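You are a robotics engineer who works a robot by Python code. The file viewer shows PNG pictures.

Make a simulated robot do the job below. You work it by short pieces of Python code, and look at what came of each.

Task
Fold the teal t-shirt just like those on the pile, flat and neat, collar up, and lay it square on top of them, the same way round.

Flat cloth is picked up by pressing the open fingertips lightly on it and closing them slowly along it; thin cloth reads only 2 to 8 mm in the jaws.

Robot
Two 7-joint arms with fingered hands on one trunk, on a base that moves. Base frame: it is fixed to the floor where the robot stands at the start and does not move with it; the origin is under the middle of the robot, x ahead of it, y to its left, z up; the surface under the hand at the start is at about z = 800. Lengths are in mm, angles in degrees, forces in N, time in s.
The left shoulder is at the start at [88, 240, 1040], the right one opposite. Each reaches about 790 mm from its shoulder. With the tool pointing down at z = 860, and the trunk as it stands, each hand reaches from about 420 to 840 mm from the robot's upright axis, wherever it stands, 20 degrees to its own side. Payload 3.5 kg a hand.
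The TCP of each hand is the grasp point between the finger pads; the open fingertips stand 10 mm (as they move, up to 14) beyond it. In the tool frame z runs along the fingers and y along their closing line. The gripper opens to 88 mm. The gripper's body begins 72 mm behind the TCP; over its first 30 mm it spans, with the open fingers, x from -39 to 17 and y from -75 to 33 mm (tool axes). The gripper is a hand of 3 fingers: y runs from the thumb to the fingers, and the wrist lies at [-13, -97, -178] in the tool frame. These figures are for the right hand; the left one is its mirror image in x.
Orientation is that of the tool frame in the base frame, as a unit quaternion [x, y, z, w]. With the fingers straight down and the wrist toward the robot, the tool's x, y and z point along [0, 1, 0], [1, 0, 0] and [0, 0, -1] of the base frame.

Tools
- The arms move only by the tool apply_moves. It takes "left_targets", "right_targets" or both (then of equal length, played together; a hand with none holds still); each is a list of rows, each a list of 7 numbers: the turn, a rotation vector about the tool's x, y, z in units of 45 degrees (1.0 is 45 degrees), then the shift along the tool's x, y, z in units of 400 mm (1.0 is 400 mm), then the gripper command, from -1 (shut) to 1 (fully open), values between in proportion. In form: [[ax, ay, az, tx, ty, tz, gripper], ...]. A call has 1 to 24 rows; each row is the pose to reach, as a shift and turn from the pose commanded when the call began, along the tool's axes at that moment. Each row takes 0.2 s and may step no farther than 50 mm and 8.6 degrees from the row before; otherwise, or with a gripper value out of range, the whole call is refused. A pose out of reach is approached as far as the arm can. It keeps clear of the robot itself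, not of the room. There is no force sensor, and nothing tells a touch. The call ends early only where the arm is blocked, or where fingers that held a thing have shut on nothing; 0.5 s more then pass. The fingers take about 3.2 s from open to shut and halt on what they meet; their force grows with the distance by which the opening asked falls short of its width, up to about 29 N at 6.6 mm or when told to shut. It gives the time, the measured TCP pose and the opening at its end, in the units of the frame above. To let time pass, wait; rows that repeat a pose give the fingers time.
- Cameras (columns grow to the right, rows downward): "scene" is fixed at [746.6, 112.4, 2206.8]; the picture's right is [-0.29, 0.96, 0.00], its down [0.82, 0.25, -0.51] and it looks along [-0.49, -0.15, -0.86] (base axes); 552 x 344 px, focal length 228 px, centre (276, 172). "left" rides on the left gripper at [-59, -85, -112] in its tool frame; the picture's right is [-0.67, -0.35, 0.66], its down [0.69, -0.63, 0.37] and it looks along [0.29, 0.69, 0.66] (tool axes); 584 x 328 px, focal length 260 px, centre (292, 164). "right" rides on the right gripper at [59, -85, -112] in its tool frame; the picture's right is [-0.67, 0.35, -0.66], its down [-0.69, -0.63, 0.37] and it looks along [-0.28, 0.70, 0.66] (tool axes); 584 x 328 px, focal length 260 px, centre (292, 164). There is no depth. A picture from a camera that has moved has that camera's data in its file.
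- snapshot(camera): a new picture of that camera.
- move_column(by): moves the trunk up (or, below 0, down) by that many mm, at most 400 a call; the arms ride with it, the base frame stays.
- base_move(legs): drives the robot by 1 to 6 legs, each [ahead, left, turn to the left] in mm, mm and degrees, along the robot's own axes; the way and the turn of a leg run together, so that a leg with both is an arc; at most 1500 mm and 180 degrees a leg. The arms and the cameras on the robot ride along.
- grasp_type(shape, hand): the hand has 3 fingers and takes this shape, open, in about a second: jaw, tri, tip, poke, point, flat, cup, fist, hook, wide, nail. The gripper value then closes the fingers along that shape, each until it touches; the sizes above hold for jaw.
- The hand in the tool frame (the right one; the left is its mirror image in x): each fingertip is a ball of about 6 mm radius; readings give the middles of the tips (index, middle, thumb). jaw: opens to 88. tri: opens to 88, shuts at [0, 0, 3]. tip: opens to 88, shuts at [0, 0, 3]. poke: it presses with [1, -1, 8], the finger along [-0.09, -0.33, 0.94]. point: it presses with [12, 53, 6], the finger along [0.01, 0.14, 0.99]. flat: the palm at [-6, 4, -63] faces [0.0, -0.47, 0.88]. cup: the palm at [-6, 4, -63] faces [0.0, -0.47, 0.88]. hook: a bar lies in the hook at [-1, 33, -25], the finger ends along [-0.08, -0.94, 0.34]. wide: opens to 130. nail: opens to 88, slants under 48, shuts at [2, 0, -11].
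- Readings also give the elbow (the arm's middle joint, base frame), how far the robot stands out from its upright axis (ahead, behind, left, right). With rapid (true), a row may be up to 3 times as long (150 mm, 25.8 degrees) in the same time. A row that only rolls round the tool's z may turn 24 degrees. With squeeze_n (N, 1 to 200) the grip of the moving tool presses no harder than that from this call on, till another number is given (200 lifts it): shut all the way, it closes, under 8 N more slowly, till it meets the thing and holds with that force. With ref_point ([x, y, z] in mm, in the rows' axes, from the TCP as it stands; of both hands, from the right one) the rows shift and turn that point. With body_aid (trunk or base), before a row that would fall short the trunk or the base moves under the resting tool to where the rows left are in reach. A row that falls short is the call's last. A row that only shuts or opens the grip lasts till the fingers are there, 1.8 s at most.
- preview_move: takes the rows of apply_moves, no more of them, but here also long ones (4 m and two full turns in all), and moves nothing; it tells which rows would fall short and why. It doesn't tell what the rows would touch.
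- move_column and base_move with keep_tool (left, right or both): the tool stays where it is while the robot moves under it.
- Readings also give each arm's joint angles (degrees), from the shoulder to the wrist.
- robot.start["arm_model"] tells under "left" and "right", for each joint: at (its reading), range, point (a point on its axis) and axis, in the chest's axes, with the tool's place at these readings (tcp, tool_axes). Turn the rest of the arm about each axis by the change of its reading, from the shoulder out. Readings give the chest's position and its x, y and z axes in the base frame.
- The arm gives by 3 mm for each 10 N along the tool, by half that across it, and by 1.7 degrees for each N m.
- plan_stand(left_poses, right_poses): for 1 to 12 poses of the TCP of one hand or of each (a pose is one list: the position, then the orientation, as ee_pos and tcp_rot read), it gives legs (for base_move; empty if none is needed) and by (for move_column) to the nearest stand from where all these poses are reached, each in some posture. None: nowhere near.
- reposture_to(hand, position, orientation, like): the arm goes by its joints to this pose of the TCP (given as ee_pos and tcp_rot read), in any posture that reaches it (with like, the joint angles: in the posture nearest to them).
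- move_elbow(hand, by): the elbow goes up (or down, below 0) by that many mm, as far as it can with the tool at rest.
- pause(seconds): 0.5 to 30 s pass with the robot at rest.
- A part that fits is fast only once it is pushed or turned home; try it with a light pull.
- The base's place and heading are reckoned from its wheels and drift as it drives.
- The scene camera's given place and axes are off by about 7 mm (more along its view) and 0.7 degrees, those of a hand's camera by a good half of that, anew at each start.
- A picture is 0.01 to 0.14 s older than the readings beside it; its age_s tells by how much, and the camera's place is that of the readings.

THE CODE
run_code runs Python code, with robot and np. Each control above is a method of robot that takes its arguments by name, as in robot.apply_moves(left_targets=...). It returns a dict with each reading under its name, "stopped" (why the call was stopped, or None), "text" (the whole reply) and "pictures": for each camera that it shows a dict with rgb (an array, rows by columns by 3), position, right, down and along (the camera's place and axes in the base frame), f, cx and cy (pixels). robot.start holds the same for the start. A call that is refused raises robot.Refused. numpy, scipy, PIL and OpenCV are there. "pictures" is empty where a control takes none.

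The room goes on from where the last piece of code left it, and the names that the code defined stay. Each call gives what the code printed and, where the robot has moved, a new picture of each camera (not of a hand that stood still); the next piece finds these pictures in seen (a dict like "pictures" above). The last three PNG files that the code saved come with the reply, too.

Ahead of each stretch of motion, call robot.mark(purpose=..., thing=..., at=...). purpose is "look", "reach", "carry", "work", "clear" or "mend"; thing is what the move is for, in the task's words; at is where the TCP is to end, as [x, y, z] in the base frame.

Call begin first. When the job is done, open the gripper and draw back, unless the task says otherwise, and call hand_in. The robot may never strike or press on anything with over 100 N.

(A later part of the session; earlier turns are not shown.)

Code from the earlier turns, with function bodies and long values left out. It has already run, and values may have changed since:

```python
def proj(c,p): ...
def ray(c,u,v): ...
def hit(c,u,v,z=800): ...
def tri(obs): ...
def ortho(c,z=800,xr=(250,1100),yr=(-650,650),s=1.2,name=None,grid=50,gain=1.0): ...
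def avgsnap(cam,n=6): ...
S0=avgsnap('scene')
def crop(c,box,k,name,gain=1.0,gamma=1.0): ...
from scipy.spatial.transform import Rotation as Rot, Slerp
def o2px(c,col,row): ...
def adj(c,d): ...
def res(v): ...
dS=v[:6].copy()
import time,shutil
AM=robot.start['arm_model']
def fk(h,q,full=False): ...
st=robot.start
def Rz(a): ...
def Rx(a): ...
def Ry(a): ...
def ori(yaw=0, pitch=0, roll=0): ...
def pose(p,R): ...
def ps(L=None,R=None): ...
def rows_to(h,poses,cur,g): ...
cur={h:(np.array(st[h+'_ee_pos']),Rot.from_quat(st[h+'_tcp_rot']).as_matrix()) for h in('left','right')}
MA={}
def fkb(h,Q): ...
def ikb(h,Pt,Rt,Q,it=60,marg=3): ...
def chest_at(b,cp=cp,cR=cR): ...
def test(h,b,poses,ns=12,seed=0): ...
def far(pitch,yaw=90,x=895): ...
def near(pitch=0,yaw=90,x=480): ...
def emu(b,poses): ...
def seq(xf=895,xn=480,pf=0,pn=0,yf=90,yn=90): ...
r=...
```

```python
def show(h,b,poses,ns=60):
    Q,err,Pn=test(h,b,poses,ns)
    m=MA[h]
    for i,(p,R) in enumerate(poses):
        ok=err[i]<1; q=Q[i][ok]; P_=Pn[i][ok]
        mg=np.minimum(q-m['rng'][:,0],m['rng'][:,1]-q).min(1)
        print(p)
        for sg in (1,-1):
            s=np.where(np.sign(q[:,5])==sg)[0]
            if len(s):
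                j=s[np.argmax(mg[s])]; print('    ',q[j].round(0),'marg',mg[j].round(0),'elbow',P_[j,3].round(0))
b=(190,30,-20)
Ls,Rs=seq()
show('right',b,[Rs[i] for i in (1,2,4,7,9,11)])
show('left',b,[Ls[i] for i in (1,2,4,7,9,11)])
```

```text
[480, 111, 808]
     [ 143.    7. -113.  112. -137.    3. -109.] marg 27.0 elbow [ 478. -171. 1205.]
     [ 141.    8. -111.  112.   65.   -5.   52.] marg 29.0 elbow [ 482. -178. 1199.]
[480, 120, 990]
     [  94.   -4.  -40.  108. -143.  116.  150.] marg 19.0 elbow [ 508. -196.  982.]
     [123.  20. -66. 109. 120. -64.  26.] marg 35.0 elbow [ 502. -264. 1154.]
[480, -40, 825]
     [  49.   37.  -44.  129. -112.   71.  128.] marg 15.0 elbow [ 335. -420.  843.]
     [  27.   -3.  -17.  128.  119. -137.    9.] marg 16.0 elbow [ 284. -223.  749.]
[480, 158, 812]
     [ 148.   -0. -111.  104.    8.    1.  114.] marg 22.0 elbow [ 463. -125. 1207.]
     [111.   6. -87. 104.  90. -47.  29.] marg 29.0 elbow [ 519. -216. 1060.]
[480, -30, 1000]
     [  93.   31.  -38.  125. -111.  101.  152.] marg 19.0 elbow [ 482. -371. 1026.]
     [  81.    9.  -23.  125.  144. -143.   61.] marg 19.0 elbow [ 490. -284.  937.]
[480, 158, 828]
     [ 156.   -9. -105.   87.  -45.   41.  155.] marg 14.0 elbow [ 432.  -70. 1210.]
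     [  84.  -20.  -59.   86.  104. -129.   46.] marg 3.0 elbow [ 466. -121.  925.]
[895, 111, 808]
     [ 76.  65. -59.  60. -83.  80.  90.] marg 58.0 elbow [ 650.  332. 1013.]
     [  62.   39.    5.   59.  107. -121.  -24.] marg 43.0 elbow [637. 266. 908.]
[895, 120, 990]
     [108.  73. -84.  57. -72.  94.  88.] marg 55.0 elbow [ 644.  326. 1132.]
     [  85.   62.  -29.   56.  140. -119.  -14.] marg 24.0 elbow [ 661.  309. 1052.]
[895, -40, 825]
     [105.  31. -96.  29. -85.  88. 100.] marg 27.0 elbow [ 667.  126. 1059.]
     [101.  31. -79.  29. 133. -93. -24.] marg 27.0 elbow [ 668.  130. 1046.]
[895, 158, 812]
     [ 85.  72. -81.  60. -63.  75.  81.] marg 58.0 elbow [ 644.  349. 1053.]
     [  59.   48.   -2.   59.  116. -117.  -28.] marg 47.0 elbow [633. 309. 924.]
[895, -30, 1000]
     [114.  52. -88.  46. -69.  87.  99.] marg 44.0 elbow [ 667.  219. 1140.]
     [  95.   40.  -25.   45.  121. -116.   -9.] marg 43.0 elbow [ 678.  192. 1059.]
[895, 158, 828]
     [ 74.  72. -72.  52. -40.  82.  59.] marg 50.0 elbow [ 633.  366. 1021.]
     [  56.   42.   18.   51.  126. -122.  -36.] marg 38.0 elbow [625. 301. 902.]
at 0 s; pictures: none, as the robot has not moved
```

```python
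def seq2(xf=888,xn=492,pf=0,pn=0,yf=90,yn=90,order=0):
    A=[(111,900,0),(111,808,0),(200,920,0),(290,995,0),(180,890,10),(111,825,25),(100,900,15)]
    B=[(310,900,0),(310,812,0),(230,930,0),(125,1000,0),(240,890,-10),(310,828,-25),(320,900,-15)]
    way=A+B if order==0 else B+A
    return [([xn,y,z],ori(-yn,pn,r)) for y,z,r in way],[([xf,y,z],ori(yf,pf,r)) for y,z,r in way]
import re
def pv(b,Ls,Rs):
    r=robot.preview_move(left_targets=rows_to('left',emu(b,Ls),cur['left'],0),right_targets=rows_to('right',emu(b,Rs),cur['right'],0))
    return [re.sub(r'degrees;.*','',l).replace('hand would fall short','') for l in r['text'].split('\n') if 'fingertips' not in l]
for b in [(200,100,25),(200,100,15),(230,100,15),(200,130,20),(230,130,20),(230,70,20),(260,100,15),(170,130,30),(230,100,25)]:
  for pf in (0,15):
    print(b,pf,pv(b,*seq2(pf=pf)))
```

```text
(200, 100, 25) 0 ['left : row 1, 2, 3, 4, 5, 6, 7, 8, 9, 10, 11, 12, 13, 14 (row 1: joint 2 at its end (1 is at the shoulder); short by 151.0 mm and 32.0 ', 'right : row 1, 2, 3, 4, 5, 6, 7, 8, 9, 10, 11, 12, 13, 14 (row 1: joint 7 at its end (1 is at the shoulder); short by 157.0 mm and 37.0 ']
(200, 100, 25) 15 ['left : row 1, 2, 3, 4, 5, 6, 7, 8, 9, 10, 11, 12, 13, 14 (row 1: joint 2 at its end (1 is at the shoulder); short by 151.0 mm and 32.0 ', 'right : row 1, 2, 3, 4, 5, 6, 7, 8, 9, 10, 11, 12, 13, 14 (row 1: joint 7 at its end (1 is at the shoulder); short by 121.0 mm and 30.0 ']
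(200, 100, 15) 0 ['left : row 1, 2, 3, 5, 6, 7, 8, 11, 12, 13, 14 (row 1: joint 2 at its end (1 is at the shoulder); short by 103.0 mm and 22.0 ', 'right : row 1, 2, 3, 4, 5, 6, 7, 8, 9, 10, 11, 12, 13, 14 (row 1: joint 7 at its end (1 is at the shoulder); short by 137.0 mm and 42.0 ']
(200, 100, 15) 15 ['left : row 1, 2, 3, 5, 6, 7, 8, 11, 12, 13, 14 (row 1: joint 2 at its end (1 is at the shoulder); short by 103.0 mm and 22.0 ', 'right : row 1, 2, 3, 4, 5, 6, 7, 8, 9, 10, 11, 12, 13, 14 (row 1: joint 7 at its end (1 is at the shoulder); short by 119.0 mm and 37.0 ']
(230, 100, 15) 0 ['left : row 1, 2, 3, 5, 6, 7, 8, 11, 12, 13, 14 (row 1: joint 4 at its end (1 is at the shoulder); short by 249.0 mm and 52.0 ', 'right : row 1, 2, 3, 4, 5, 6, 7, 8, 9, 10, 11, 12, 13, 14 (row 1: joint 7 at its end (1 is at the shoulder); short by 122.0 mm and 40.0 ']
(230, 100, 15) 15 ['left : row 1, 2, 3, 5, 6, 7, 8, 11, 12, 13, 14 (row 1: joint 4 at its end (1 is at the shoulder); short by 249.0 mm and 52.0 ', 'right : row 1, 2, 3, 4, 5, 6, 7, 8, 9, 10, 11, 12, 13, 14 (row 1: joint 7 at its end (1 is at the shoulder); short by 102.0 mm and 34.0 ']
(200, 130, 20) 0 ['left : row 1, 2, 3, 4, 5, 6, 7, 8, 9, 10, 11, 12, 13, 14 (row 1: joint 2 at its end (1 is at the shoulder); short by 155.0 mm and 31.0 ', 'right : row 1, 2, 3, 4, 5, 6, 7, 8, 9, 10, 11, 12, 13, 14 (row 1: joint 7 at its end (1 is at the shoulder); short by 152.0 mm and 40.0 ']
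(200, 130, 20) 15 ['left : row 1, 2, 3, 4, 5, 6, 7, 8, 9, 10, 11, 12, 13, 14 (row 1: joint 2 at its end (1 is at the shoulder); short by 155.0 mm and 31.0 ', 'right : row 1, 2, 3, 4, 5, 6, 7, 8, 9, 10, 11, 12, 13, 14 (row 1: joint 7 at its end (1 is at the shoulder); short by 132.0 mm and 35.0 ']
(230, 130, 20) 0 ['left : row 1, 2, 3, 4, 5, 6, 7, 8, 9, 10, 11, 12, 13, 14 (row 1: joint 4 at its end (1 is at the shoulder); short by 295.0 mm and 59.0 ', 'right : row 1, 2, 3, 4, 5, 6, 7, 8, 9, 10, 11, 12, 13, 14 (row 1: joint 7 at its end (1 is at the shoulder); short by 127.0 mm and 37.0 ']
(230, 130, 20) 15 ['left : row 1, 2, 3, 4, 5, 6, 7, 8, 9, 10, 11, 12, 13, 14 (row 1: joint 4 at its end (1 is at the shoulder); short by 295.0 mm and 59.0 ', 'right : row 1, 2, 3, 4, 5, 6, 7, 8, 9, 10, 11, 12, 13, 14 (row 1: joint 7 at its end (1 is at the shoulder); short by 117.0 mm and 32.0 ']
(230, 70, 20) 0 ['left : row 1, 2, 3, 5, 6, 7, 8, 11, 12, 13, 14 (row 1: joint 2 at its end (1 is at the shoulder); short by 90.0 mm and 20.0 ', 'right : row 1, 2, 3, 4, 5, 6, 7, 8, 9, 10, 11, 12, 13, 14 (row 1: joint 7 at its end (1 is at the shoulder); short by 122.0 mm and 36.0 ']
(230, 70, 20) 15 ['left : row 1, 2, 3, 5, 6, 7, 8, 11, 12, 13, 14 (row 1: joint 2 at its end (1 is at the shoulder); short by 90.0 mm and 20.0 ', 'right : row 1, 2, 3, 4, 5, 6, 7, 8, 9, 10, 11, 12, 13, 14 (row 1: joint 7 at its end (1 is at the shoulder); short by 100.0 mm and 30.0 ']
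(260, 100, 15) 0 ['left : row 1, 2, 3, 5, 6, 7, 8, 10, 11, 12, 13, 14 (row 1: joint 4 at its end (1 is at the shoulder); short by 290.0 mm and 61.0 ', 'right : row 1, 2, 3, 4, 5, 6, 7, 8, 9, 10, 11, 12, 13, 14 (row 1: joint 7 at its end (1 is at the shoulder); short by 112.0 mm and 39.0 ']
(260, 100, 15) 15 ['left : row 1, 2, 3, 5, 6, 7, 8, 10, 11, 12, 13, 14 (row 1: joint 4 at its end (1 is at the shoulder); short by 290.0 mm and 61.0 ', 'right : row 1, 2, 3, 4, 5, 6, 7, 8, 9, 10, 11, 12, 13, 14 (row 1: joint 7 at its end (1 is at the shoulder); short by 89.0 mm and 31.0 ']
(170, 130, 30) 0 ['left : row 1, 2, 3, 4, 5, 6, 7, 8, 9, 10, 11, 12, 13, 14 (row 1: joint 2 at its end (1 is at the shoulder); short by 214.0 mm and 42.0 ', 'right : row 1, 2, 3, 4, 5, 6, 7, 8, 9, 10, 11, 12, 13, 14 (row 1: joint 7 at its end (1 is at the shoulder); short by 197.0 mm and 34.0 ']
(170, 130, 30) 15 ['left : row 1, 2, 3, 4, 5, 6, 7, 8, 9, 10, 11, 12, 13, 14 (row 1: joint 2 at its end (1 is at the shoulder); short by 214.0 mm and 42.0 ', 'right : row 1, 2, 3, 4, 5, 6, 7, 8, 9, 10, 11, 12, 13, 14 (row 1: joint 7 at its end (1 is at the shoulder); short by 180.0 mm and 32.0 ']
(230, 100, 25) 0 ['left : row 1, 2, 3, 4, 5, 6, 7, 8, 9, 10, 11, 12, 13, 14 (row 1: joint 4 at its end (1 is at the shoulder); short by 252.0 mm and 53.0 ', 'right : row 1, 2, 3, 4, 5, 6, 7, 8, 9, 10, 11, 12, 13, 14 (row 1: joint 7 at its end (1 is at the shoulder); short by 140.0 mm and 35.0 ']
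(230, 100, 25) 15 ['left : row 1, 2, 3, 4, 5, 6, 7, 8, 9, 10, 11, 12, 13, 14 (row 1: joint 4 at its end (1 is at the shoulder); short by 252.0 mm and 53.0 ', 'right : row 1, 2, 3, 4, 5, 6, 7, 8, 9, 10, 11, 12, 13, 14 (row 1: joint 7 at its end (1 is at the shoulder); short by 119.0 mm and 30.0 ']
at 0 s; pictures: scene
```

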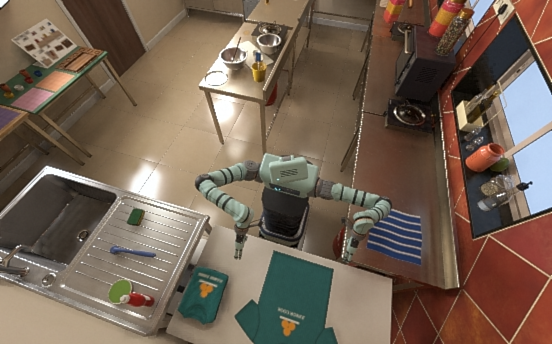

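```python
b=(210,110,20)
Ls,Rs=seq2()
print('RIGHT far'); show('right',b,[Rs[i] for i in (1,3,5,8,10,12)],80)
print('LEFT near'); show('left',b,[Ls[i] for i in (1,3,5,8,10,12)],80)
b=(150,100,0)
print('stage3 R'); show('right',b,[([692,135,815],ori(10)),([800,135,1100],ori(10,20)),([890,100,1120],ori(10,30)),([665,100,880],ori(10,40))],80)
print('stage3 L'); show('left',b,[([692,285,815],ori(-10)),([800,285,1100],ori(-10,20)),([890,250,1120],ori(-10,30)),([665,250,880],ori(-10,40))],80)
```

```text
RIGHT far
[888, 111, 808]
     [ 74.  57. -50.  69. -97.  78. 107.] marg 65.0 elbow [ 678. -167.  987.]
     [ 65.  47. -27.  68. 114. -94. -22.] marg 50.0 elbow [ 668. -147.  937.]
[888, 290, 995]
     [119.  33. -95.  32. -62.  83. 105.] marg 30.0 elbow [ 675.   19. 1138.]
     [108.  30. -50.  32. 128. -97. -15.] marg 30.0 elbow [ 682.   23. 1098.]
[888, 111, 825]
     [ 77.  67. -70.  69. -41.  57.  80.] marg 67.0 elbow [ 667. -205. 1014.]
     [ 54.  41.  -5.  68. 122. -92. -35.] marg 42.0 elbow [ 639. -154.  884.]
[888, 310, 812]
     [101.  25. -91.  29. -62.  66. 104.] marg 27.0 elbow [ 679.   36. 1035.]
     [ 94.  23. -60.  29. 124. -74. -33.] marg 27.0 elbow [ 676.   35. 1010.]
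[888, 125, 1000]
     [107.  64. -74.  65. -80.  87. 108.] marg 63.0 elbow [ 681. -150. 1126.]
     [  87.   50.  -24.   64.  129. -118.   -0.] marg 35.0 elbow [ 696. -115. 1036.]
[888, 310, 828]
LEFT near
[492, 111, 808]
     [  70.   21.  -61.  125. -140.   91.  151.] marg 19.0 elbow [466. 474. 885.]
     [  53.    8.  -49.  125.   98. -118.   27.] marg 19.0 elbow [416. 417. 810.]
[492, 290, 995]
     [  72.   30.  -10.  130. -130.  143.  120.] marg 14.0 elbow [459. 531. 929.]
     [ 84.  60. -33. 131. 147. -95.  12.] marg 13.0 elbow [ 400.  621. 1044.]
[492, 111, 825]
     [  91.   11.  -68.  115. -140.  110.  154.] marg 18.0 elbow [526. 405. 972.]
     [  82.    6.  -62.  115.  114. -126.   51.] marg 29.0 elbow [510. 393. 926.]
[492, 310, 812]
     [  39.   33.  -20.  133. -145.  129.   99.] marg 11.0 elbow [323. 542. 813.]
     [  37.   24.  -14.  133.  137. -148.   24.] marg 11.0 elbow [324. 501. 787.]
[492, 125, 1000]
     [  87.    9.  -30.  123. -139.  128.  144.] marg 21.0 elbow [522. 411. 963.]
     [  86.    8.  -30.  123.  133. -130.   57.] marg 21.0 elbow [521. 406. 958.]
[492, 310, 828]
     [  28.   25.   -4.  127. -128.  124.   89.] marg 17.0 elbow [277. 505. 776.]
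     [  28.   17.    0.  127.  145. -139.    6.] marg 17.0 elbow [286. 470. 762.]
stage3 R
[692, 135, 815]
     [ 125.   30. -112.  101. -135.   62.  -93.] marg 29.0 elbow [ 550. -126. 1156.]
     [  74.   22.  -52.  100.   67. -116.  102.] marg 44.0 elbow [ 530. -161.  911.]
[800, 135, 1100]
     [ 137.   38.  -94.   80. -129.   74. -131.] marg 33.0 elbow [ 515. -147. 1231.]
     [ 107.   25.  -43.   79.   72. -112.   85.] marg 48.0 elbow [ 564. -126. 1089.]
[890, 100, 1120]
     [ 128.   36.  -87.   65. -139.   65. -138.] marg 25.0 elbow [ 537. -147. 1190.]
     [111.  30. -52.  64.  60. -82.  69.] marg 53.0 elbow [ 561. -139. 1113.]
[665, 100, 880]
     [ 114.   34. -106.  127.  151.  124. -104.] marg 13.0 elbow [ 561. -159. 1109.]
     [ 34.  -3. -36. 125. -10. -90.  50.] marg 19.0 elbow [352. -94. 758.]
stage3 L
[692, 285, 815]
     [ 116.   71. -116.  120. -145.   52. -107.] marg 19.0 elbow [ 478.  525. 1147.]
     [  41.   18.   -2.  118.   65. -130.   60.] marg 26.0 elbow [413. 403. 792.]
[800, 285, 1100]
     [ 88.   3.  26.  98. 118. 139. 110.] marg 25.0 elbow [548. 271. 971.]
     [  86.   50.  -21.   97.   82. -112.   68.] marg 47.0 elbow [ 527.  478. 1035.]
[890, 250, 1120]
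     [ 117.   59.  -76.   79. -138.   62. -148.] marg 24.0 elbow [ 513.  467. 1163.]
     [103.  53. -50.  79.  69. -76.  60.] marg 65.0 elbow [ 533.  460. 1105.]
[665, 250, 880]
     [ 19. -20.  -0. 140. 152.  78. 134.] marg 3.0 elbow [278. 229. 758.]
     [ 19. -17.  -1. 140.  16. -78.   1.] marg 4.0 elbow [279. 241. 754.]
at 0 s; pictures: none, as the robot has not moved
```

```python
def boxd(p):  # p in chest axes
    d=np.maximum(np.maximum(np.array([-120,-130,-500])-p,p-np.array([110,130,130])),0); return np.linalg.norm(d,axis=-1)-20
def armpts(h,Pn,p,R):
    # world points + radii
    sx=1 if h=='right' else -1
    t=np.linspace(0,1,5)[:,None]
    up=Pn[...,2,None,:]*(1-t)+Pn[...,3,None,:]*t
    fo=Pn[...,3,None,:]*(1-t)+Pn[...,5,None,:]*t
    hd=np.array([[-13*sx,-97,-178],[0,-50,-110],[0,20,-80],[0,20,-30],[59*sx,-85,-112]])@R.T+p
    hd=np.broadcast_to(hd,up.shape)
    return np.concatenate([up,fo,hd],-2),np.array([50]*5+[48]*5+[45,45,30,25,30])
def solve_set(h,b,poses,ns=14):
    c,Rc=chest_at(b); m=MA[h]; rng=np.random.default_rng(1)
    seeds=np.array([[a,bb,cc,90,110,-100,10] for a,bb,cc in [(50,30,-10),(70,30,-40),(90,30,-60),(110,20,-80),(125,20,-95),(70,55,-30),(90,60,-55),(110,50,-80),(60,70,0),(100,10,-70)]],float); ns=len(seeds)
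    Pt=np.repeat([Rc.T@(np.array(p)-c) for p,R in poses],ns,0); Rt=np.repeat([Rc.T@R for p,R in poses],ns,0)
    Q,err,Pn=ikb(h,Pt,Rt,np.tile(seeds,(len(poses),1)),it=25)
    Q=Q.reshape(-1,ns,7);err=err.reshape(-1,ns);Pn=(Pn@Rc.T+c).reshape(-1,ns,7,3); out=[]
    for i,(p,R) in enumerate(poses):
        A,r=armpts(h,Pn[i],np.array(p),R)
        body=(boxd((A-c)@Rc)-r)[:,3:].min(1)
        mg=np.minimum(Q[i]-m['rng'][:,0],m['rng'][:,1]-Q[i]); mg[:,3]=np.minimum(Q[i][:,3]-15,(144-Q[i][:,3])*1.5)
        sc=np.minimum.reduce([mg.min(1)*2.5,body,Pn[i][:,3,2]-910,(-Q[i][:,5]-15)*2.5])-err[i]*3
        j=np.argmax(sc); out.append((sc[j],Q[i][j],A[j],r,Pn[i][j,3],body[j]))
    return out
def score(b,Ls,Rs,v=False):
    a=solve_set('left',b,Ls); c=solve_set('right',b,Rs); s=[]
    for i,(x,y) in enumerate(zip(a,c)):
        d=(np.linalg.norm(x[2][:,None]-y[2][None],axis=-1)-x[3][:,None]-y[3][None]).min()
        s.append(min(x[0],y[0],d))
        if v: print(Ls[i][0],'L',x[0].round(),x[1].round(),x[4].round(),'R',y[0].round(),y[1].round(),y[4].round(),'aa',d.round())
    return min(s)
def seq3(farh,xf=885,xn=495,pf=10,pn=-5):
    way=[(111,808,0),(280,990,0),(111,825,20),(310,812,0),(135,995,0),(310,828,-20)]
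    if farh=='right': return [([xn,y,z],ori(-90,pn,r)) for y,z,r in way],[([xf,y,z],ori(90,pf,r)) for y,z,r in way]
    return [([xf,y,z],ori(-90,pf,r)) for y,z,r in way],[([xn,y,z],ori(90,pn,r)) for y,z,r in way]
t=time.time(); out=[]
for farh,hs in (('right',(10,20,30)),('left',(-5,-15,-25))):
    for bx in (150,180,210,240):
        for by in (60,100,140):
            for hd in hs:
                out.append((round(score((bx,by,hd),*seq3(farh))),farh,bx,by,hd))
out.sort(reverse=True); print(out[:15],time.time()-t)
```

```text
[(49, 'right', 150, 140, 30), (38, 'right', 180, 100, 30), (31, 'right', 180, 140, 30), (26, 'right', 210, 100, 30), (25, 'right', 210, 60, 30), (20, 'right', 240, 60, 30), (18, 'left', 150, 140, -15), (11, 'right', 210, 140, 20), (8, 'left', 180, 100, -5), (6, 'right', 210, 140, 30), (6, 'left', 180, 140, -15), (1, 'right', 240, 100, 30), (-1, 'left', 150, 140, -25), (-3, 'right', 240, 100, 20), (-6, 'left', 210, 140, -5)] 3.0584661960601807
at 0 s; pictures: none, as the robot has not moved
```

```python
S=adj(S0,dS)
a=ortho(S,z=250,xr=(-350,500),yr=(-350,650),s=1,gain=1.6); b_=ortho(S,z=0,xr=(-350,500),yr=(-350,650),s=1,gain=1.6)
a.save('a.png'); b_.save('b.png')
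out=[]
for bx in (120,150,180):
    for by in (80,110):
        for hd in (25,30,35,40):
            for pf,pn in((10,-5),(15,-10)):
                out.append((round(score((bx,by,hd),*seq3('right',pf=pf,pn=pn))),bx,by,hd,pf,pn))
out.sort(reverse=True); print(out[:15])
score((170,110,30),*seq3('right'),v=True)
```

```text
[(41, 180, 110, 35, 10, -5), (41, 180, 110, 30, 10, -5), (41, 150, 110, 35, 10, -5), (40, 150, 110, 40, 10, -5), (36, 120, 110, 40, 10, -5), (33, 180, 110, 40, 10, -5), (33, 180, 80, 40, 10, -5), (33, 180, 80, 35, 10, -5), (31, 180, 110, 30, 15, -10), (31, 150, 110, 35, 15, -10), (31, 150, 110, 30, 15, -10), (31, 150, 80, 40, 10, -5), (31, 120, 110, 40, 15, -10), (30, 180, 110, 40, 15, -10), (30, 180, 110, 35, 15, -10)]
[495, 111, 808] L 81.0 [ 94.  16. -76. 103. 111. -65.   1.] [426. 478. 991.] R 90.0 [ 69.  77. -59.  79. 128. -58. -41.] [ 655. -176. 1029.] aa 161.0
[495, 280, 990] L 41.0 [  90.   35.  -39.  109.  147. -110.   13.] [ 373.  571. 1016.] R 108.0 [ 95.  51. -44.  58. 117. -91. -11.] [ 688.  -18. 1066.] aa 216.0
[495, 111, 825] L 61.0 [  95.    3.  -68.   96.  115. -100.   23.] [443. 415. 983.] R 59.0 [ 47.  72. -28.  78. 138. -58. -54.] [ 629. -203.  969.] aa 134.0
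[495, 310, 812] L 84.0 [ 88.  48. -73. 111. 130. -72. -25.] [ 324.  613. 1013.] R 102.0 [ 89.  48. -71.  56. 120. -57. -29.] [ 686.   -8. 1022.] aa 253.0
[495, 135, 995] L 54.0 [104.  18. -50. 103. 134. -93.  17.] [ 434.  480. 1057.] R 106.0 [  74.   62.  -14.   74.  121. -112.   -6.] [ 678. -111. 1016.] aa 110.0
[495, 310, 828] L 46.0 [ 73.  49. -59. 107. 144. -74. -41.] [285. 622. 956.] R 52.0 [100.  35. -79.  36. 122. -79. -22.] [ 668.   73. 1048.] aa 241.0
at 0 s; pictures: a.png, b.png
```

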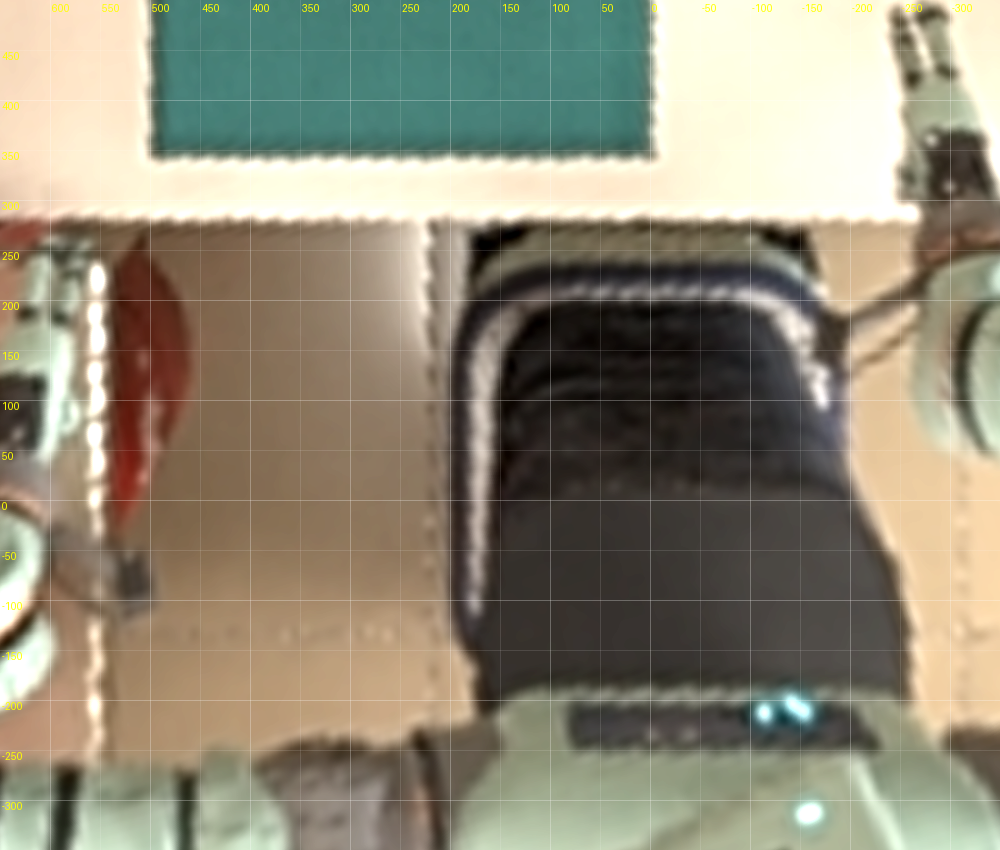

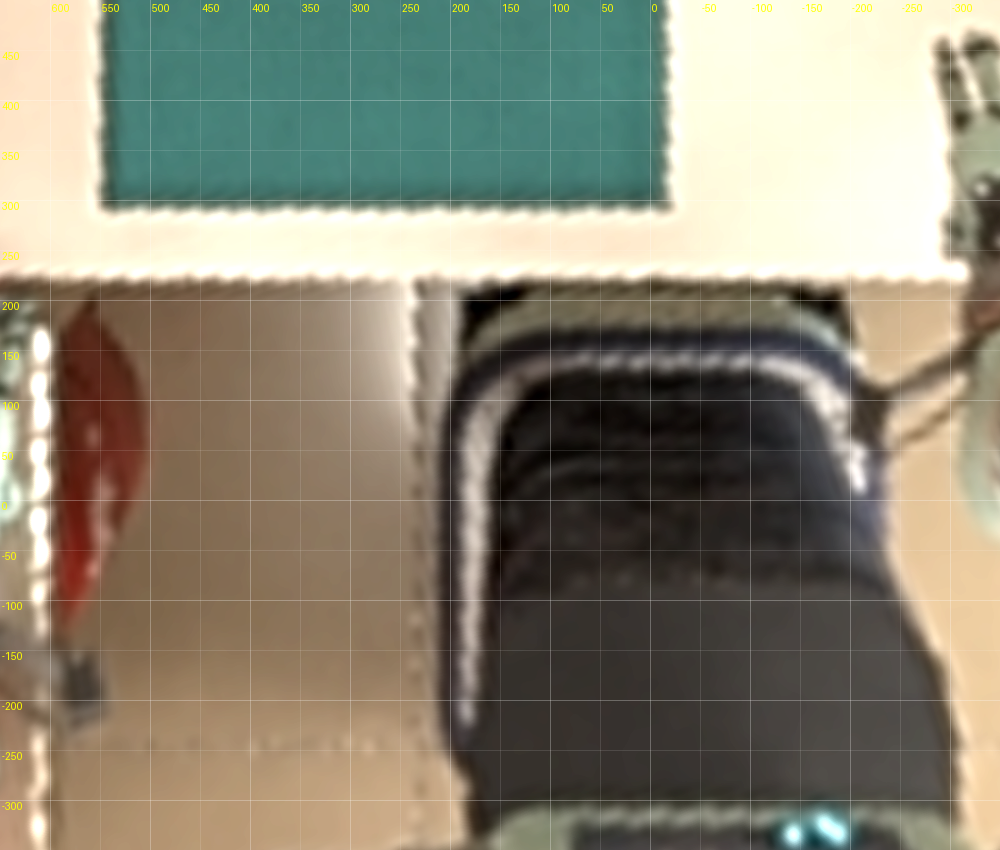

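```python
last=dict(st)
def upd(r):
    global last
    last=r
    for h in('left','right'):
        cur[h]=(np.array(r[h+'_ee_pos']),Rot.from_quat(r[h+'_tcp_rot']).as_matrix())
    return r
def brief(r):
    print('t',r['t'],'stopped',r['stopped'],'base',r['robot x, y, heading'],'chest',r['chest position'])
    for h in('left','right'): print(h,r[h+'_ee_pos'],'gap',r[h+'_finger_gap'],'q',r[h+'_joint angles'],'elbow',r[h+'_elbow'],'tips',r[h+'_fingertips'])
robot.mark(purpose='reach',thing='teal t-shirt',at=[885,111,808])
r=upd(robot.base_move(legs=[[170,108,32]])); print(r['text'])
```

```text
t: 2.4
left_ee_pos: [269.8, 695.5, 1066.0]
left_tcp_rot: [0.48, 0.877, -0.002, 0.001]
left_finger_gap: 87.7
left_shape: jaw
left_fingertips: [[-4.8, 48.4, 1.6], [9.1, 49.4, 3.8], [-0.4, -49.9, 0.7]]
left_joint angles: [-3.3, 95.4, 60.2, 120.5, 132.1, -112.0, 71.2]
left_elbow: [-59.0, 663.0, 1087.0]
right_ee_pos: [647.1, 362.3, 1100.0]
right_tcp_rot: [0.481, 0.877, -0.002, 0.001]
right_finger_gap: 87.7
right_shape: jaw
right_fingertips: [[4.5, 48.9, 1.7], [-8.7, 50.2, 2.5], [0.6, -50.0, 0.8]]
right_joint angles: [131.8, 61.9, -78.7, 101.6, -124.5, 103.7, -143.1]
right_elbow: [611.0, 17.0, 1222.0]
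trunk travel left (down, up): [-134.0, 321.0]
robot x, y, heading: [132.8, 147.7, 32.5]
stands out: [610.0, 250.0, 610.0, 430.0]
chest position: [179.0, 179.1, 1048.5]
chest axes: [[0.8121, 0.5166, -0.2713], [-0.5371, 0.8435, -0.0019], [0.2278, 0.1472, 0.9625]]
at 2 s; pictures: scene, right, left
```

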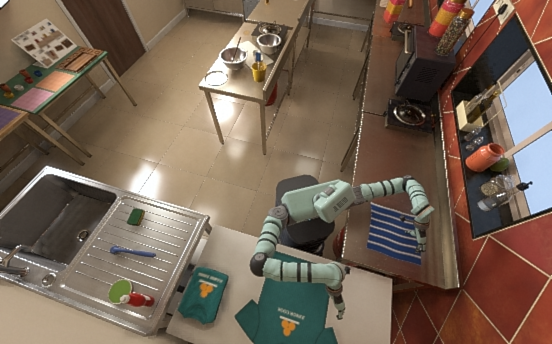

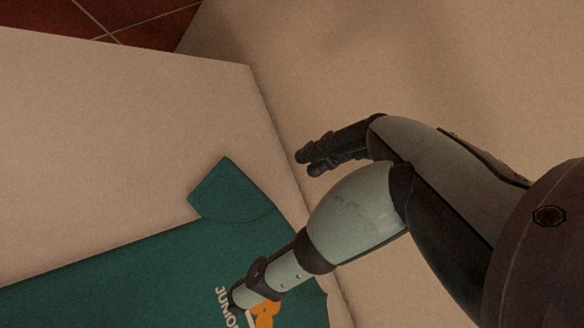

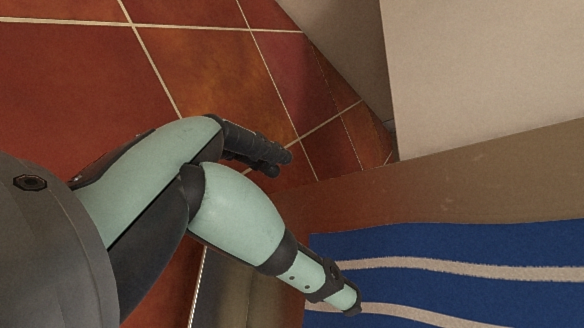

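```python
B=tuple(last['robot x, y, heading'])
def seq4(xf=885,xn=492,pf=10,pn=-4):
    way=[(111,900,0),(111,808,0),(290,975,0),(190,868,20),(95,825,25),(275,812,0),(90,980,0),(255,828,-30)]
    return [([xn,y,z],ori(-90,pn,r)) for y,z,r in way],[([xf,y,z],ori(90,pf,r)) for y,z,r in way]
print(score(B,*seq4(),v=True))
print(score(B,*seq4(pf=5),v=True))
R1=avgsnap('right',3)
ortho(R1,z=802,xr=(400,1030),yr=(0,800),s=1.8,name='a.png',gain=1.5)
```

```text
[492, 111, 900] L 72.0 [108.   8. -69.  90. 125. -72.  -1.] [ 400.  469. 1054.] R 85.0 [ 62.  77. -29.  70. 130. -86. -33.] [ 624. -129. 1024.] aa 81.0
[492, 111, 808] L 68.0 [ 96.   4. -75.  88. 113. -67.  -5.] [392. 467. 988.] R 84.0 [ 58.  76. -41.  68. 130. -70. -46.] [ 620. -132. 1004.] aa 130.0
[492, 290, 975] L 57.0 [  91.   24.  -40.   99.  141. -112.   10.] [ 352.  569. 1003.] R 93.0 [ 92.  56. -42.  52. 119. -92. -19.] [ 657.   18. 1063.] aa 183.0
[492, 190, 868] L 87.0 [114.  12. -77.  92. 129. -84.   5.] [ 396.  480. 1087.] R 71.0 [ 56.  69. -28.  69. 136. -65. -48.] [ 624. -114.  981.] aa 134.0
[492, 95, 825] L 33.0 [116. -10. -79.  73. 125. -86.   8.] [ 406.  371. 1061.] R 38.0 [ 39.  69. -12.  63. 147. -74. -62.] [ 593. -154.  948.] aa 86.0
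[492, 275, 812] L 87.0 [ 91.  30. -73. 101. 125. -72. -19.] [333. 593. 997.] R 99.0 [ 80.  58. -59.  57. 122. -64. -36.] [ 654.  -14. 1009.] aa 218.0
[492, 90, 980] L 41.0 [108.  -0. -51.  84. 126. -92.  12.] [ 406.  431. 1054.] R 94.0 [  65.   69.   -4.   65.  126. -117.  -17.] [ 635. -100. 1015.] aa 44.0
[492, 255, 828] L 7.0 [ 73.  31. -61.  97. 141. -67. -44.] [289. 602. 917.] R 66.0 [ 99.  47. -86.  41. 126. -85. -24.] [ 651.   72. 1061.] aa 202.0
6.51345104953254
[492, 111, 900] L 72.0 [108.   8. -69.  90. 125. -72.  -1.] [ 400.  469. 1054.] R 84.0 [  61.   67.  -14.   63.  126. -104.  -25.] [ 632. -100.  994.] aa 67.0
[492, 111, 808] L 68.0 [ 96.   4. -75.  88. 113. -67.  -5.] [392. 467. 988.] R 81.0 [ 59.  72. -36.  62. 132. -80. -43.] [ 626. -115.  993.] aa 120.0
[492, 290, 975] L 57.0 [  91.   24.  -40.   99.  141. -112.   10.] [ 352.  569. 1003.] R 72.0 [100.  56. -60.  44. 135. -89. -24.] [ 655.   29. 1091.] aa 178.0
[492, 190, 868] L 87.0 [114.  12. -77.  92. 129. -84.   5.] [ 396.  480. 1087.] R 64.0 [ 59.  66. -26.  62. 138. -74. -46.] [630. -97. 978.] aa 128.0
[492, 95, 825] L 33.0 [116. -10. -79.  73. 125. -86.   8.] [ 406.  371. 1061.] R 35.0 [ 45.  68. -14.  56. 150. -82. -59.] [ 604. -138.  952.] aa 80.0
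[492, 275, 812] L 87.0 [ 91.  30. -73. 101. 125. -72. -19.] [333. 593. 997.] R 86.0 [ 81.  55. -58.  49. 128. -71. -37.] [ 655.    4. 1008.] aa 210.0
[492, 90, 980] L 41.0 [108.  -0. -51.  84. 126. -92.  12.] [ 406.  431. 1054.] R 86.0 [  70.   64.    1.   59.  127. -130.  -10.] [ 644.  -73. 1012.] aa 31.0
[492, 255, 828] L 7.0 [ 73.  31. -61.  97. 141. -67. -44.] [289. 602. 917.] R 31.0 [ 99.  41. -85.  28. 132. -92. -27.] [ 643.  102. 1052.] aa 181.0
6.51345104953254
at 2 s; pictures: a.png
```

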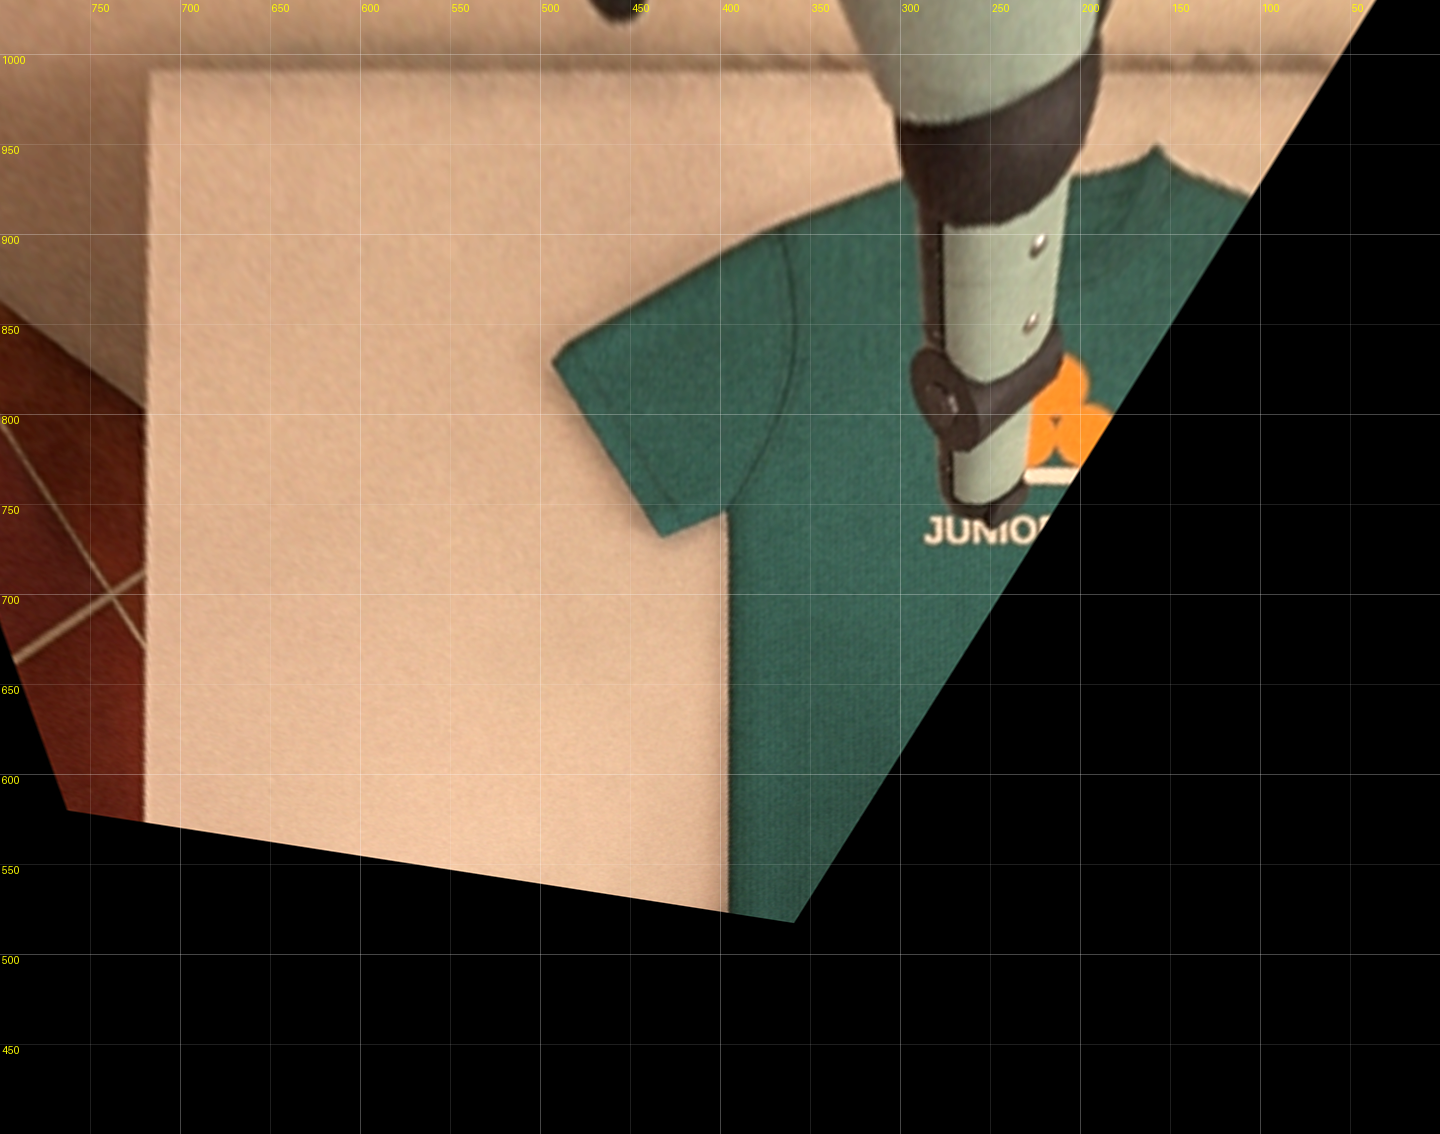

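```python
def chest_now(): return np.array(last['chest position']),np.array(last['chest axes']).T
def ik1(h,p,R,like):
    c,Rc=chest_now(); Q,e,Pn=ikb(h,(Rc.T@(np.array(p)-c))[None],(Rc.T@R)[None],np.array([like],float)); return Q[0],e[0],Pn[0]@Rc.T+c
def jpath(h,q1,n=11):
    c,Rc=chest_now(); q0=np.array(last[h+'_joint angles']); Q=q0+(q1-q0)*np.linspace(0,1,n)[:,None]
    p,R,Pn,An=fkb(h,Q); 
    for a,b in zip(p@Rc.T+c,Pn@Rc.T+c): print('  tcp',a.round(),'wrist',b[5].round(),'elbow',b[3].round())
for tgt in ([885,112,920],[800,130,1000]):
    q,e,Pn=ik1('right',tgt,ori(90,8),[80,70,-50,70,125,-86,-30]); print(q.round(),e); jpath('right',q)
q,e,Pn=ik1('left',[492,130,920],ori(-90,-4),[105,10,-69,90,125,-72,-1]); print(q.round(),e); jpath('left',q)
```

```text
[ 72.  81. -43.  67. 139. -85. -35.] 1.0082464414084252e-12
  tcp [ 644.  359. 1103.] wrist [ 569.  297. 1281.] elbow [ 611.   19. 1222.]
  tcp [ 602.  391. 1098.] wrist [ 610.  287. 1272.] elbow [ 623.    9. 1201.]
  tcp [ 579.  420. 1140.] wrist [ 651.  273. 1260.] elbow [ 632.   -2. 1179.]
  tcp [ 604.  435. 1212.] wrist [ 690.  254. 1244.] elbow [ 639.  -15. 1158.]
  tcp [ 689.  425. 1274.] wrist [ 728.  232. 1226.] elbow [ 643.  -29. 1139.]
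  tcp [ 810.  383. 1289.] wrist [ 763.  204. 1205.] elbow [ 645.  -44. 1120.]
  tcp [ 925.  317. 1241.] wrist [ 794.  173. 1183.] elbow [ 645.  -60. 1104.]
  tcp [ 993.  243. 1145.] wrist [ 821.  138. 1161.] elbow [ 643.  -76. 1089.]
  tcp [ 999.  181. 1037.] wrist [ 843.   99. 1138.] elbow [ 638.  -92. 1076.]
  tcp [953. 139. 956.] wrist [ 860.   58. 1117.] elbow [ 632. -109. 1065.]
  tcp [885. 112. 920.] wrist [ 873.   15. 1098.] elbow [ 625. -125. 1057.]
[ 75.  94. -42.  91. 142. -83. -18.] 6.503240164021825e-13
  tcp [ 644.  359. 1103.] wrist [ 569.  297. 1281.] elbow [ 611.   19. 1222.]
  tcp [ 595.  384. 1098.] wrist [ 603.  280. 1272.] elbow [ 622.    2. 1202.]
  tcp [ 561.  404. 1140.] wrist [ 636.  260. 1262.] elbow [ 630.  -16. 1182.]
  tcp [ 572.  414. 1213.] wrist [ 666.  238. 1250.] elbow [ 634.  -35. 1164.]
  tcp [ 639.  403. 1280.] wrist [ 694.  212. 1237.] elbow [ 636.  -55. 1148.]
  tcp [ 743.  369. 1306.] wrist [ 718.  185. 1224.] elbow [ 634.  -75. 1134.]
  tcp [ 846.  316. 1274.] wrist [ 739.  156. 1212.] elbow [ 630.  -95. 1123.]
  tcp [ 910.  258. 1196.] wrist [ 757.  125. 1200.] elbow [ 623. -114. 1114.]
  tcp [ 917.  205. 1104.] wrist [ 771.   94. 1190.] elbow [ 615. -133. 1108.]
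  tcp [ 872.  163. 1032.] wrist [ 781.   63. 1183.] elbow [ 605. -150. 1105.]
  tcp [ 800.  130. 1000.] wrist [ 788.   33. 1178.] elbow [ 594. -166. 1106.]
[109.  11. -67.  92. 128. -74.  -0.] 3.8700196988724954e-13
  tcp [ 267.  692. 1069.] wrist [ 179.  651. 1247.] elbow [ -59.  664. 1086.]
  tcp [ 280.  702. 1041.] wrist [ 174.  694. 1214.] elbow [ -52.  672. 1038.]
  tcp [ 313.  696. 1013.] wrist [ 192.  726. 1173.] elbow [-26. 680. 992.]
  tcp [362. 671. 992.] wrist [ 235.  739. 1135.] elbow [ 18. 686. 953.]
  tcp [419. 625. 981.] wrist [ 298.  729. 1106.] elbow [ 76. 687. 928.]
  tcp [475. 556. 981.] wrist [ 372.  691. 1092.] elbow [143. 679. 919.]
  tcp [518. 469. 988.] wrist [ 443.  625. 1093.] elbow [213. 662. 926.]
  tcp [539. 370. 993.] wrist [ 498.  535. 1104.] elbow [278. 633. 948.]
  tcp [538. 273. 987.] wrist [ 529.  430. 1114.] elbow [332. 593. 982.]
  tcp [519. 188. 963.] wrist [ 533.  323. 1114.] elbow [ 373.  543. 1022.]
  tcp [492. 130. 920.] wrist [ 517.  227. 1096.] elbow [ 397.  486. 1064.]
at 2 s; pictures: none, as the robot has not moved
```

```python
q,e,Pn=ik1('right',[800,130,1000],ori(90,8),[80,70,-50,70,125,-86,-30])
robot.mark(purpose='reach',thing='teal t-shirt, right shoulder',at=[885,112,808])
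r=upd(robot.reposture_to(hand='right',position=[800,130,1000],orientation=pose([0,0,0],ori(90,8))[3:],like=[float(x) for x in q])); brief(r)
for tgt,like in (([492,170,980],[120,25,-70,100,140,-70,0]),([492,200,1000],[125,35,-70,100,150,-70,0])):
    q,e,Pn=ik1('left',tgt,ori(-90,-4),like); print(q.round(),e); jpath('left',q)
```

```text
t 7.5 stopped None base [132.8, 147.6, 32.5] chest [179.3, 176.9, 1048.4]
left [270.3, 693.4, 1067.0] gap 87.7 q [-3.3, 95.4, 60.2, 120.5, 132.0, -112.0, 71.2] elbow [-59.0, 663.0, 1087.0] tips [[-4.8, 48.4, 1.6], [9.1, 49.4, 3.8], [-0.4, -49.9, 0.7]]
right [799.8, 130.1, 1000.2] gap 87.8 q [76.5, 95.4, -43.9, 91.8, 142.2, -82.4, -18.1] elbow [591.0, -169.0, 1109.0] tips [[4.5, 48.9, 1.7], [-8.7, 50.2, 2.5], [0.6, -50.0, 0.8]]
[118.  21. -69.  94. 142. -73.  -6.] 2.41825339665609e-13
  tcp [ 268.  690. 1070.] wrist [ 179.  649. 1248.] elbow [ -59.  662. 1087.]
  tcp [ 283.  693. 1048.] wrist [ 176.  686. 1221.] elbow [ -50.  671. 1044.]
  tcp [ 316.  681. 1029.] wrist [ 195.  714. 1189.] elbow [ -23.  681. 1004.]
  tcp [ 361.  653. 1018.] wrist [ 236.  726. 1160.] elbow [ 21. 690. 973.]
  tcp [ 412.  608. 1017.] wrist [ 295.  717. 1141.] elbow [ 78. 694. 955.]
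  tcp [ 460.  544. 1024.] wrist [ 363.  683. 1136.] elbow [142. 690. 953.]
  tcp [ 496.  465. 1036.] wrist [ 428.  624. 1143.] elbow [207. 677. 967.]
  tcp [ 515.  379. 1043.] wrist [ 480.  543. 1156.] elbow [269. 653. 996.]
  tcp [ 517.  293. 1038.] wrist [ 511.  449. 1168.] elbow [ 320.  617. 1036.]
  tcp [ 506.  220. 1017.] wrist [ 522.  353. 1170.] elbow [ 357.  571. 1082.]
  tcp [492. 170. 980.] wrist [ 517.  267. 1157.] elbow [ 378.  517. 1129.]
[121.  27. -70.  95. 149. -74. -10.] 1.9095402216901193e-13
  tcp [ 268.  690. 1070.] wrist [ 179.  649. 1248.] elbow [ -59.  662. 1087.]
  tcp [ 284.  690. 1050.] wrist [ 178.  684. 1223.] elbow [ -49.  671. 1047.]
  tcp [ 315.  676. 1033.] wrist [ 197.  710. 1195.] elbow [ -22.  682. 1011.]
  tcp [ 358.  648. 1024.] wrist [ 237.  721. 1169.] elbow [ 20. 692. 983.]
  tcp [ 406.  603. 1025.] wrist [ 293.  713. 1153.] elbow [ 74. 697. 967.]
  tcp [ 450.  543. 1034.] wrist [ 357.  681. 1149.] elbow [136. 696. 967.]
  tcp [ 483.  470. 1045.] wrist [ 419.  627. 1157.] elbow [198. 685. 983.]
  tcp [ 502.  390. 1053.] wrist [ 470.  552. 1170.] elbow [ 257.  664. 1013.]
  tcp [ 506.  312. 1049.] wrist [ 502.  465. 1182.] elbow [ 306.  631. 1054.]
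  tcp [ 500.  246. 1031.] wrist [ 516.  377. 1185.] elbow [ 342.  589. 1101.]
  tcp [ 492.  200. 1000.] wrist [ 517.  297. 1177.] elbow [ 362.  537. 1150.]
at 8 s; pictures: scene, right
```

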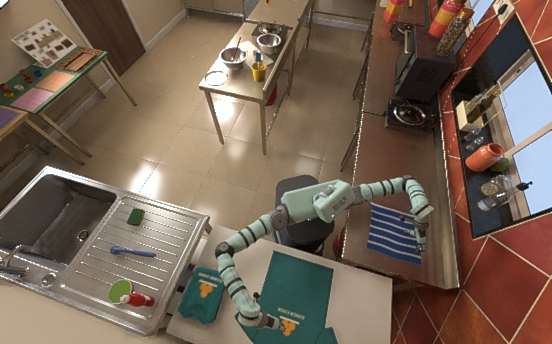

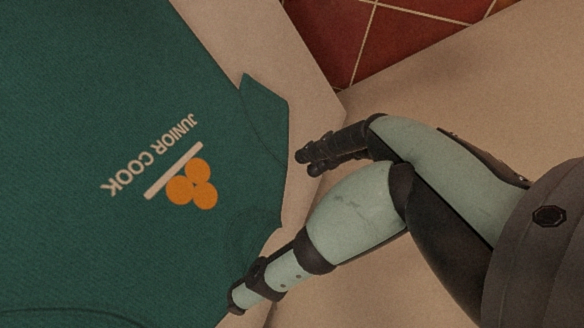

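```python
R2=avgsnap('right',3)
q,e,Pn=ik1('left',[492,170,980],ori(-90,-4),[120,25,-70,100,140,-70,0])
robot.mark(purpose='reach',thing='teal t-shirt, hem',at=[492,112,808])
r=upd(robot.reposture_to(hand='left',position=[492,170,980],orientation=pose([0,0,0],ori(-90,-4))[3:],like=[float(x) for x in q])); brief(r)
L2=avgsnap('left',3)
def pvw(Ls=None,Rs=None):
    kw={}
    if Ls: kw['left_targets']=rows_to('left',Ls,cur['left'],0)
    if Rs: kw['right_targets']=rows_to('right',Rs,cur['right'],0)
    r=robot.preview_move(**kw); return [l for l in r['text'].split('\n') if 'fingertips' not in l]
print(pvw(*seq4(pf=8)))
ortho(R2,z=802,xr=(400,1030),yr=(-100,520),s=1.8,name='a.png',gain=1.5)
ortho(L2,z=802,xr=(400,1030),yr=(-400,300),s=1.8,name='b.png',gain=1.3)
```

```text
t 11.5 stopped None base [132.8, 147.6, 32.5] chest [181.3, 175.8, 1047.8]
left [491.9, 170.0, 980.3] gap 87.8 q [117.4, 21.1, -67.3, 94.6, 141.4, -73.8, -4.4] elbow [378.0, 519.0, 1126.0] tips [[-4.8, 48.4, 1.6], [9.1, 49.4, 3.8], [-0.4, -49.9, 0.7]]
right [800.4, 129.3, 999.8] gap 87.8 q [76.6, 95.6, -43.9, 92.2, 142.2, -82.4, -17.8] elbow [591.0, -170.0, 1110.0] tips [[4.5, 48.9, 1.7], [-8.7, 50.2, 2.5], [0.6, -50.0, 0.8]]
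["left hand would fall short: row 5 (row 5: the arm would meet the robot's body; short by 35.0 mm and 2.0 degrees; another posture of the arm reaches the last pose; with body_aid the robot looks for a place from which the rows are in reach)"]
at 12 s; pictures: scene, left, a.png, b.png
```

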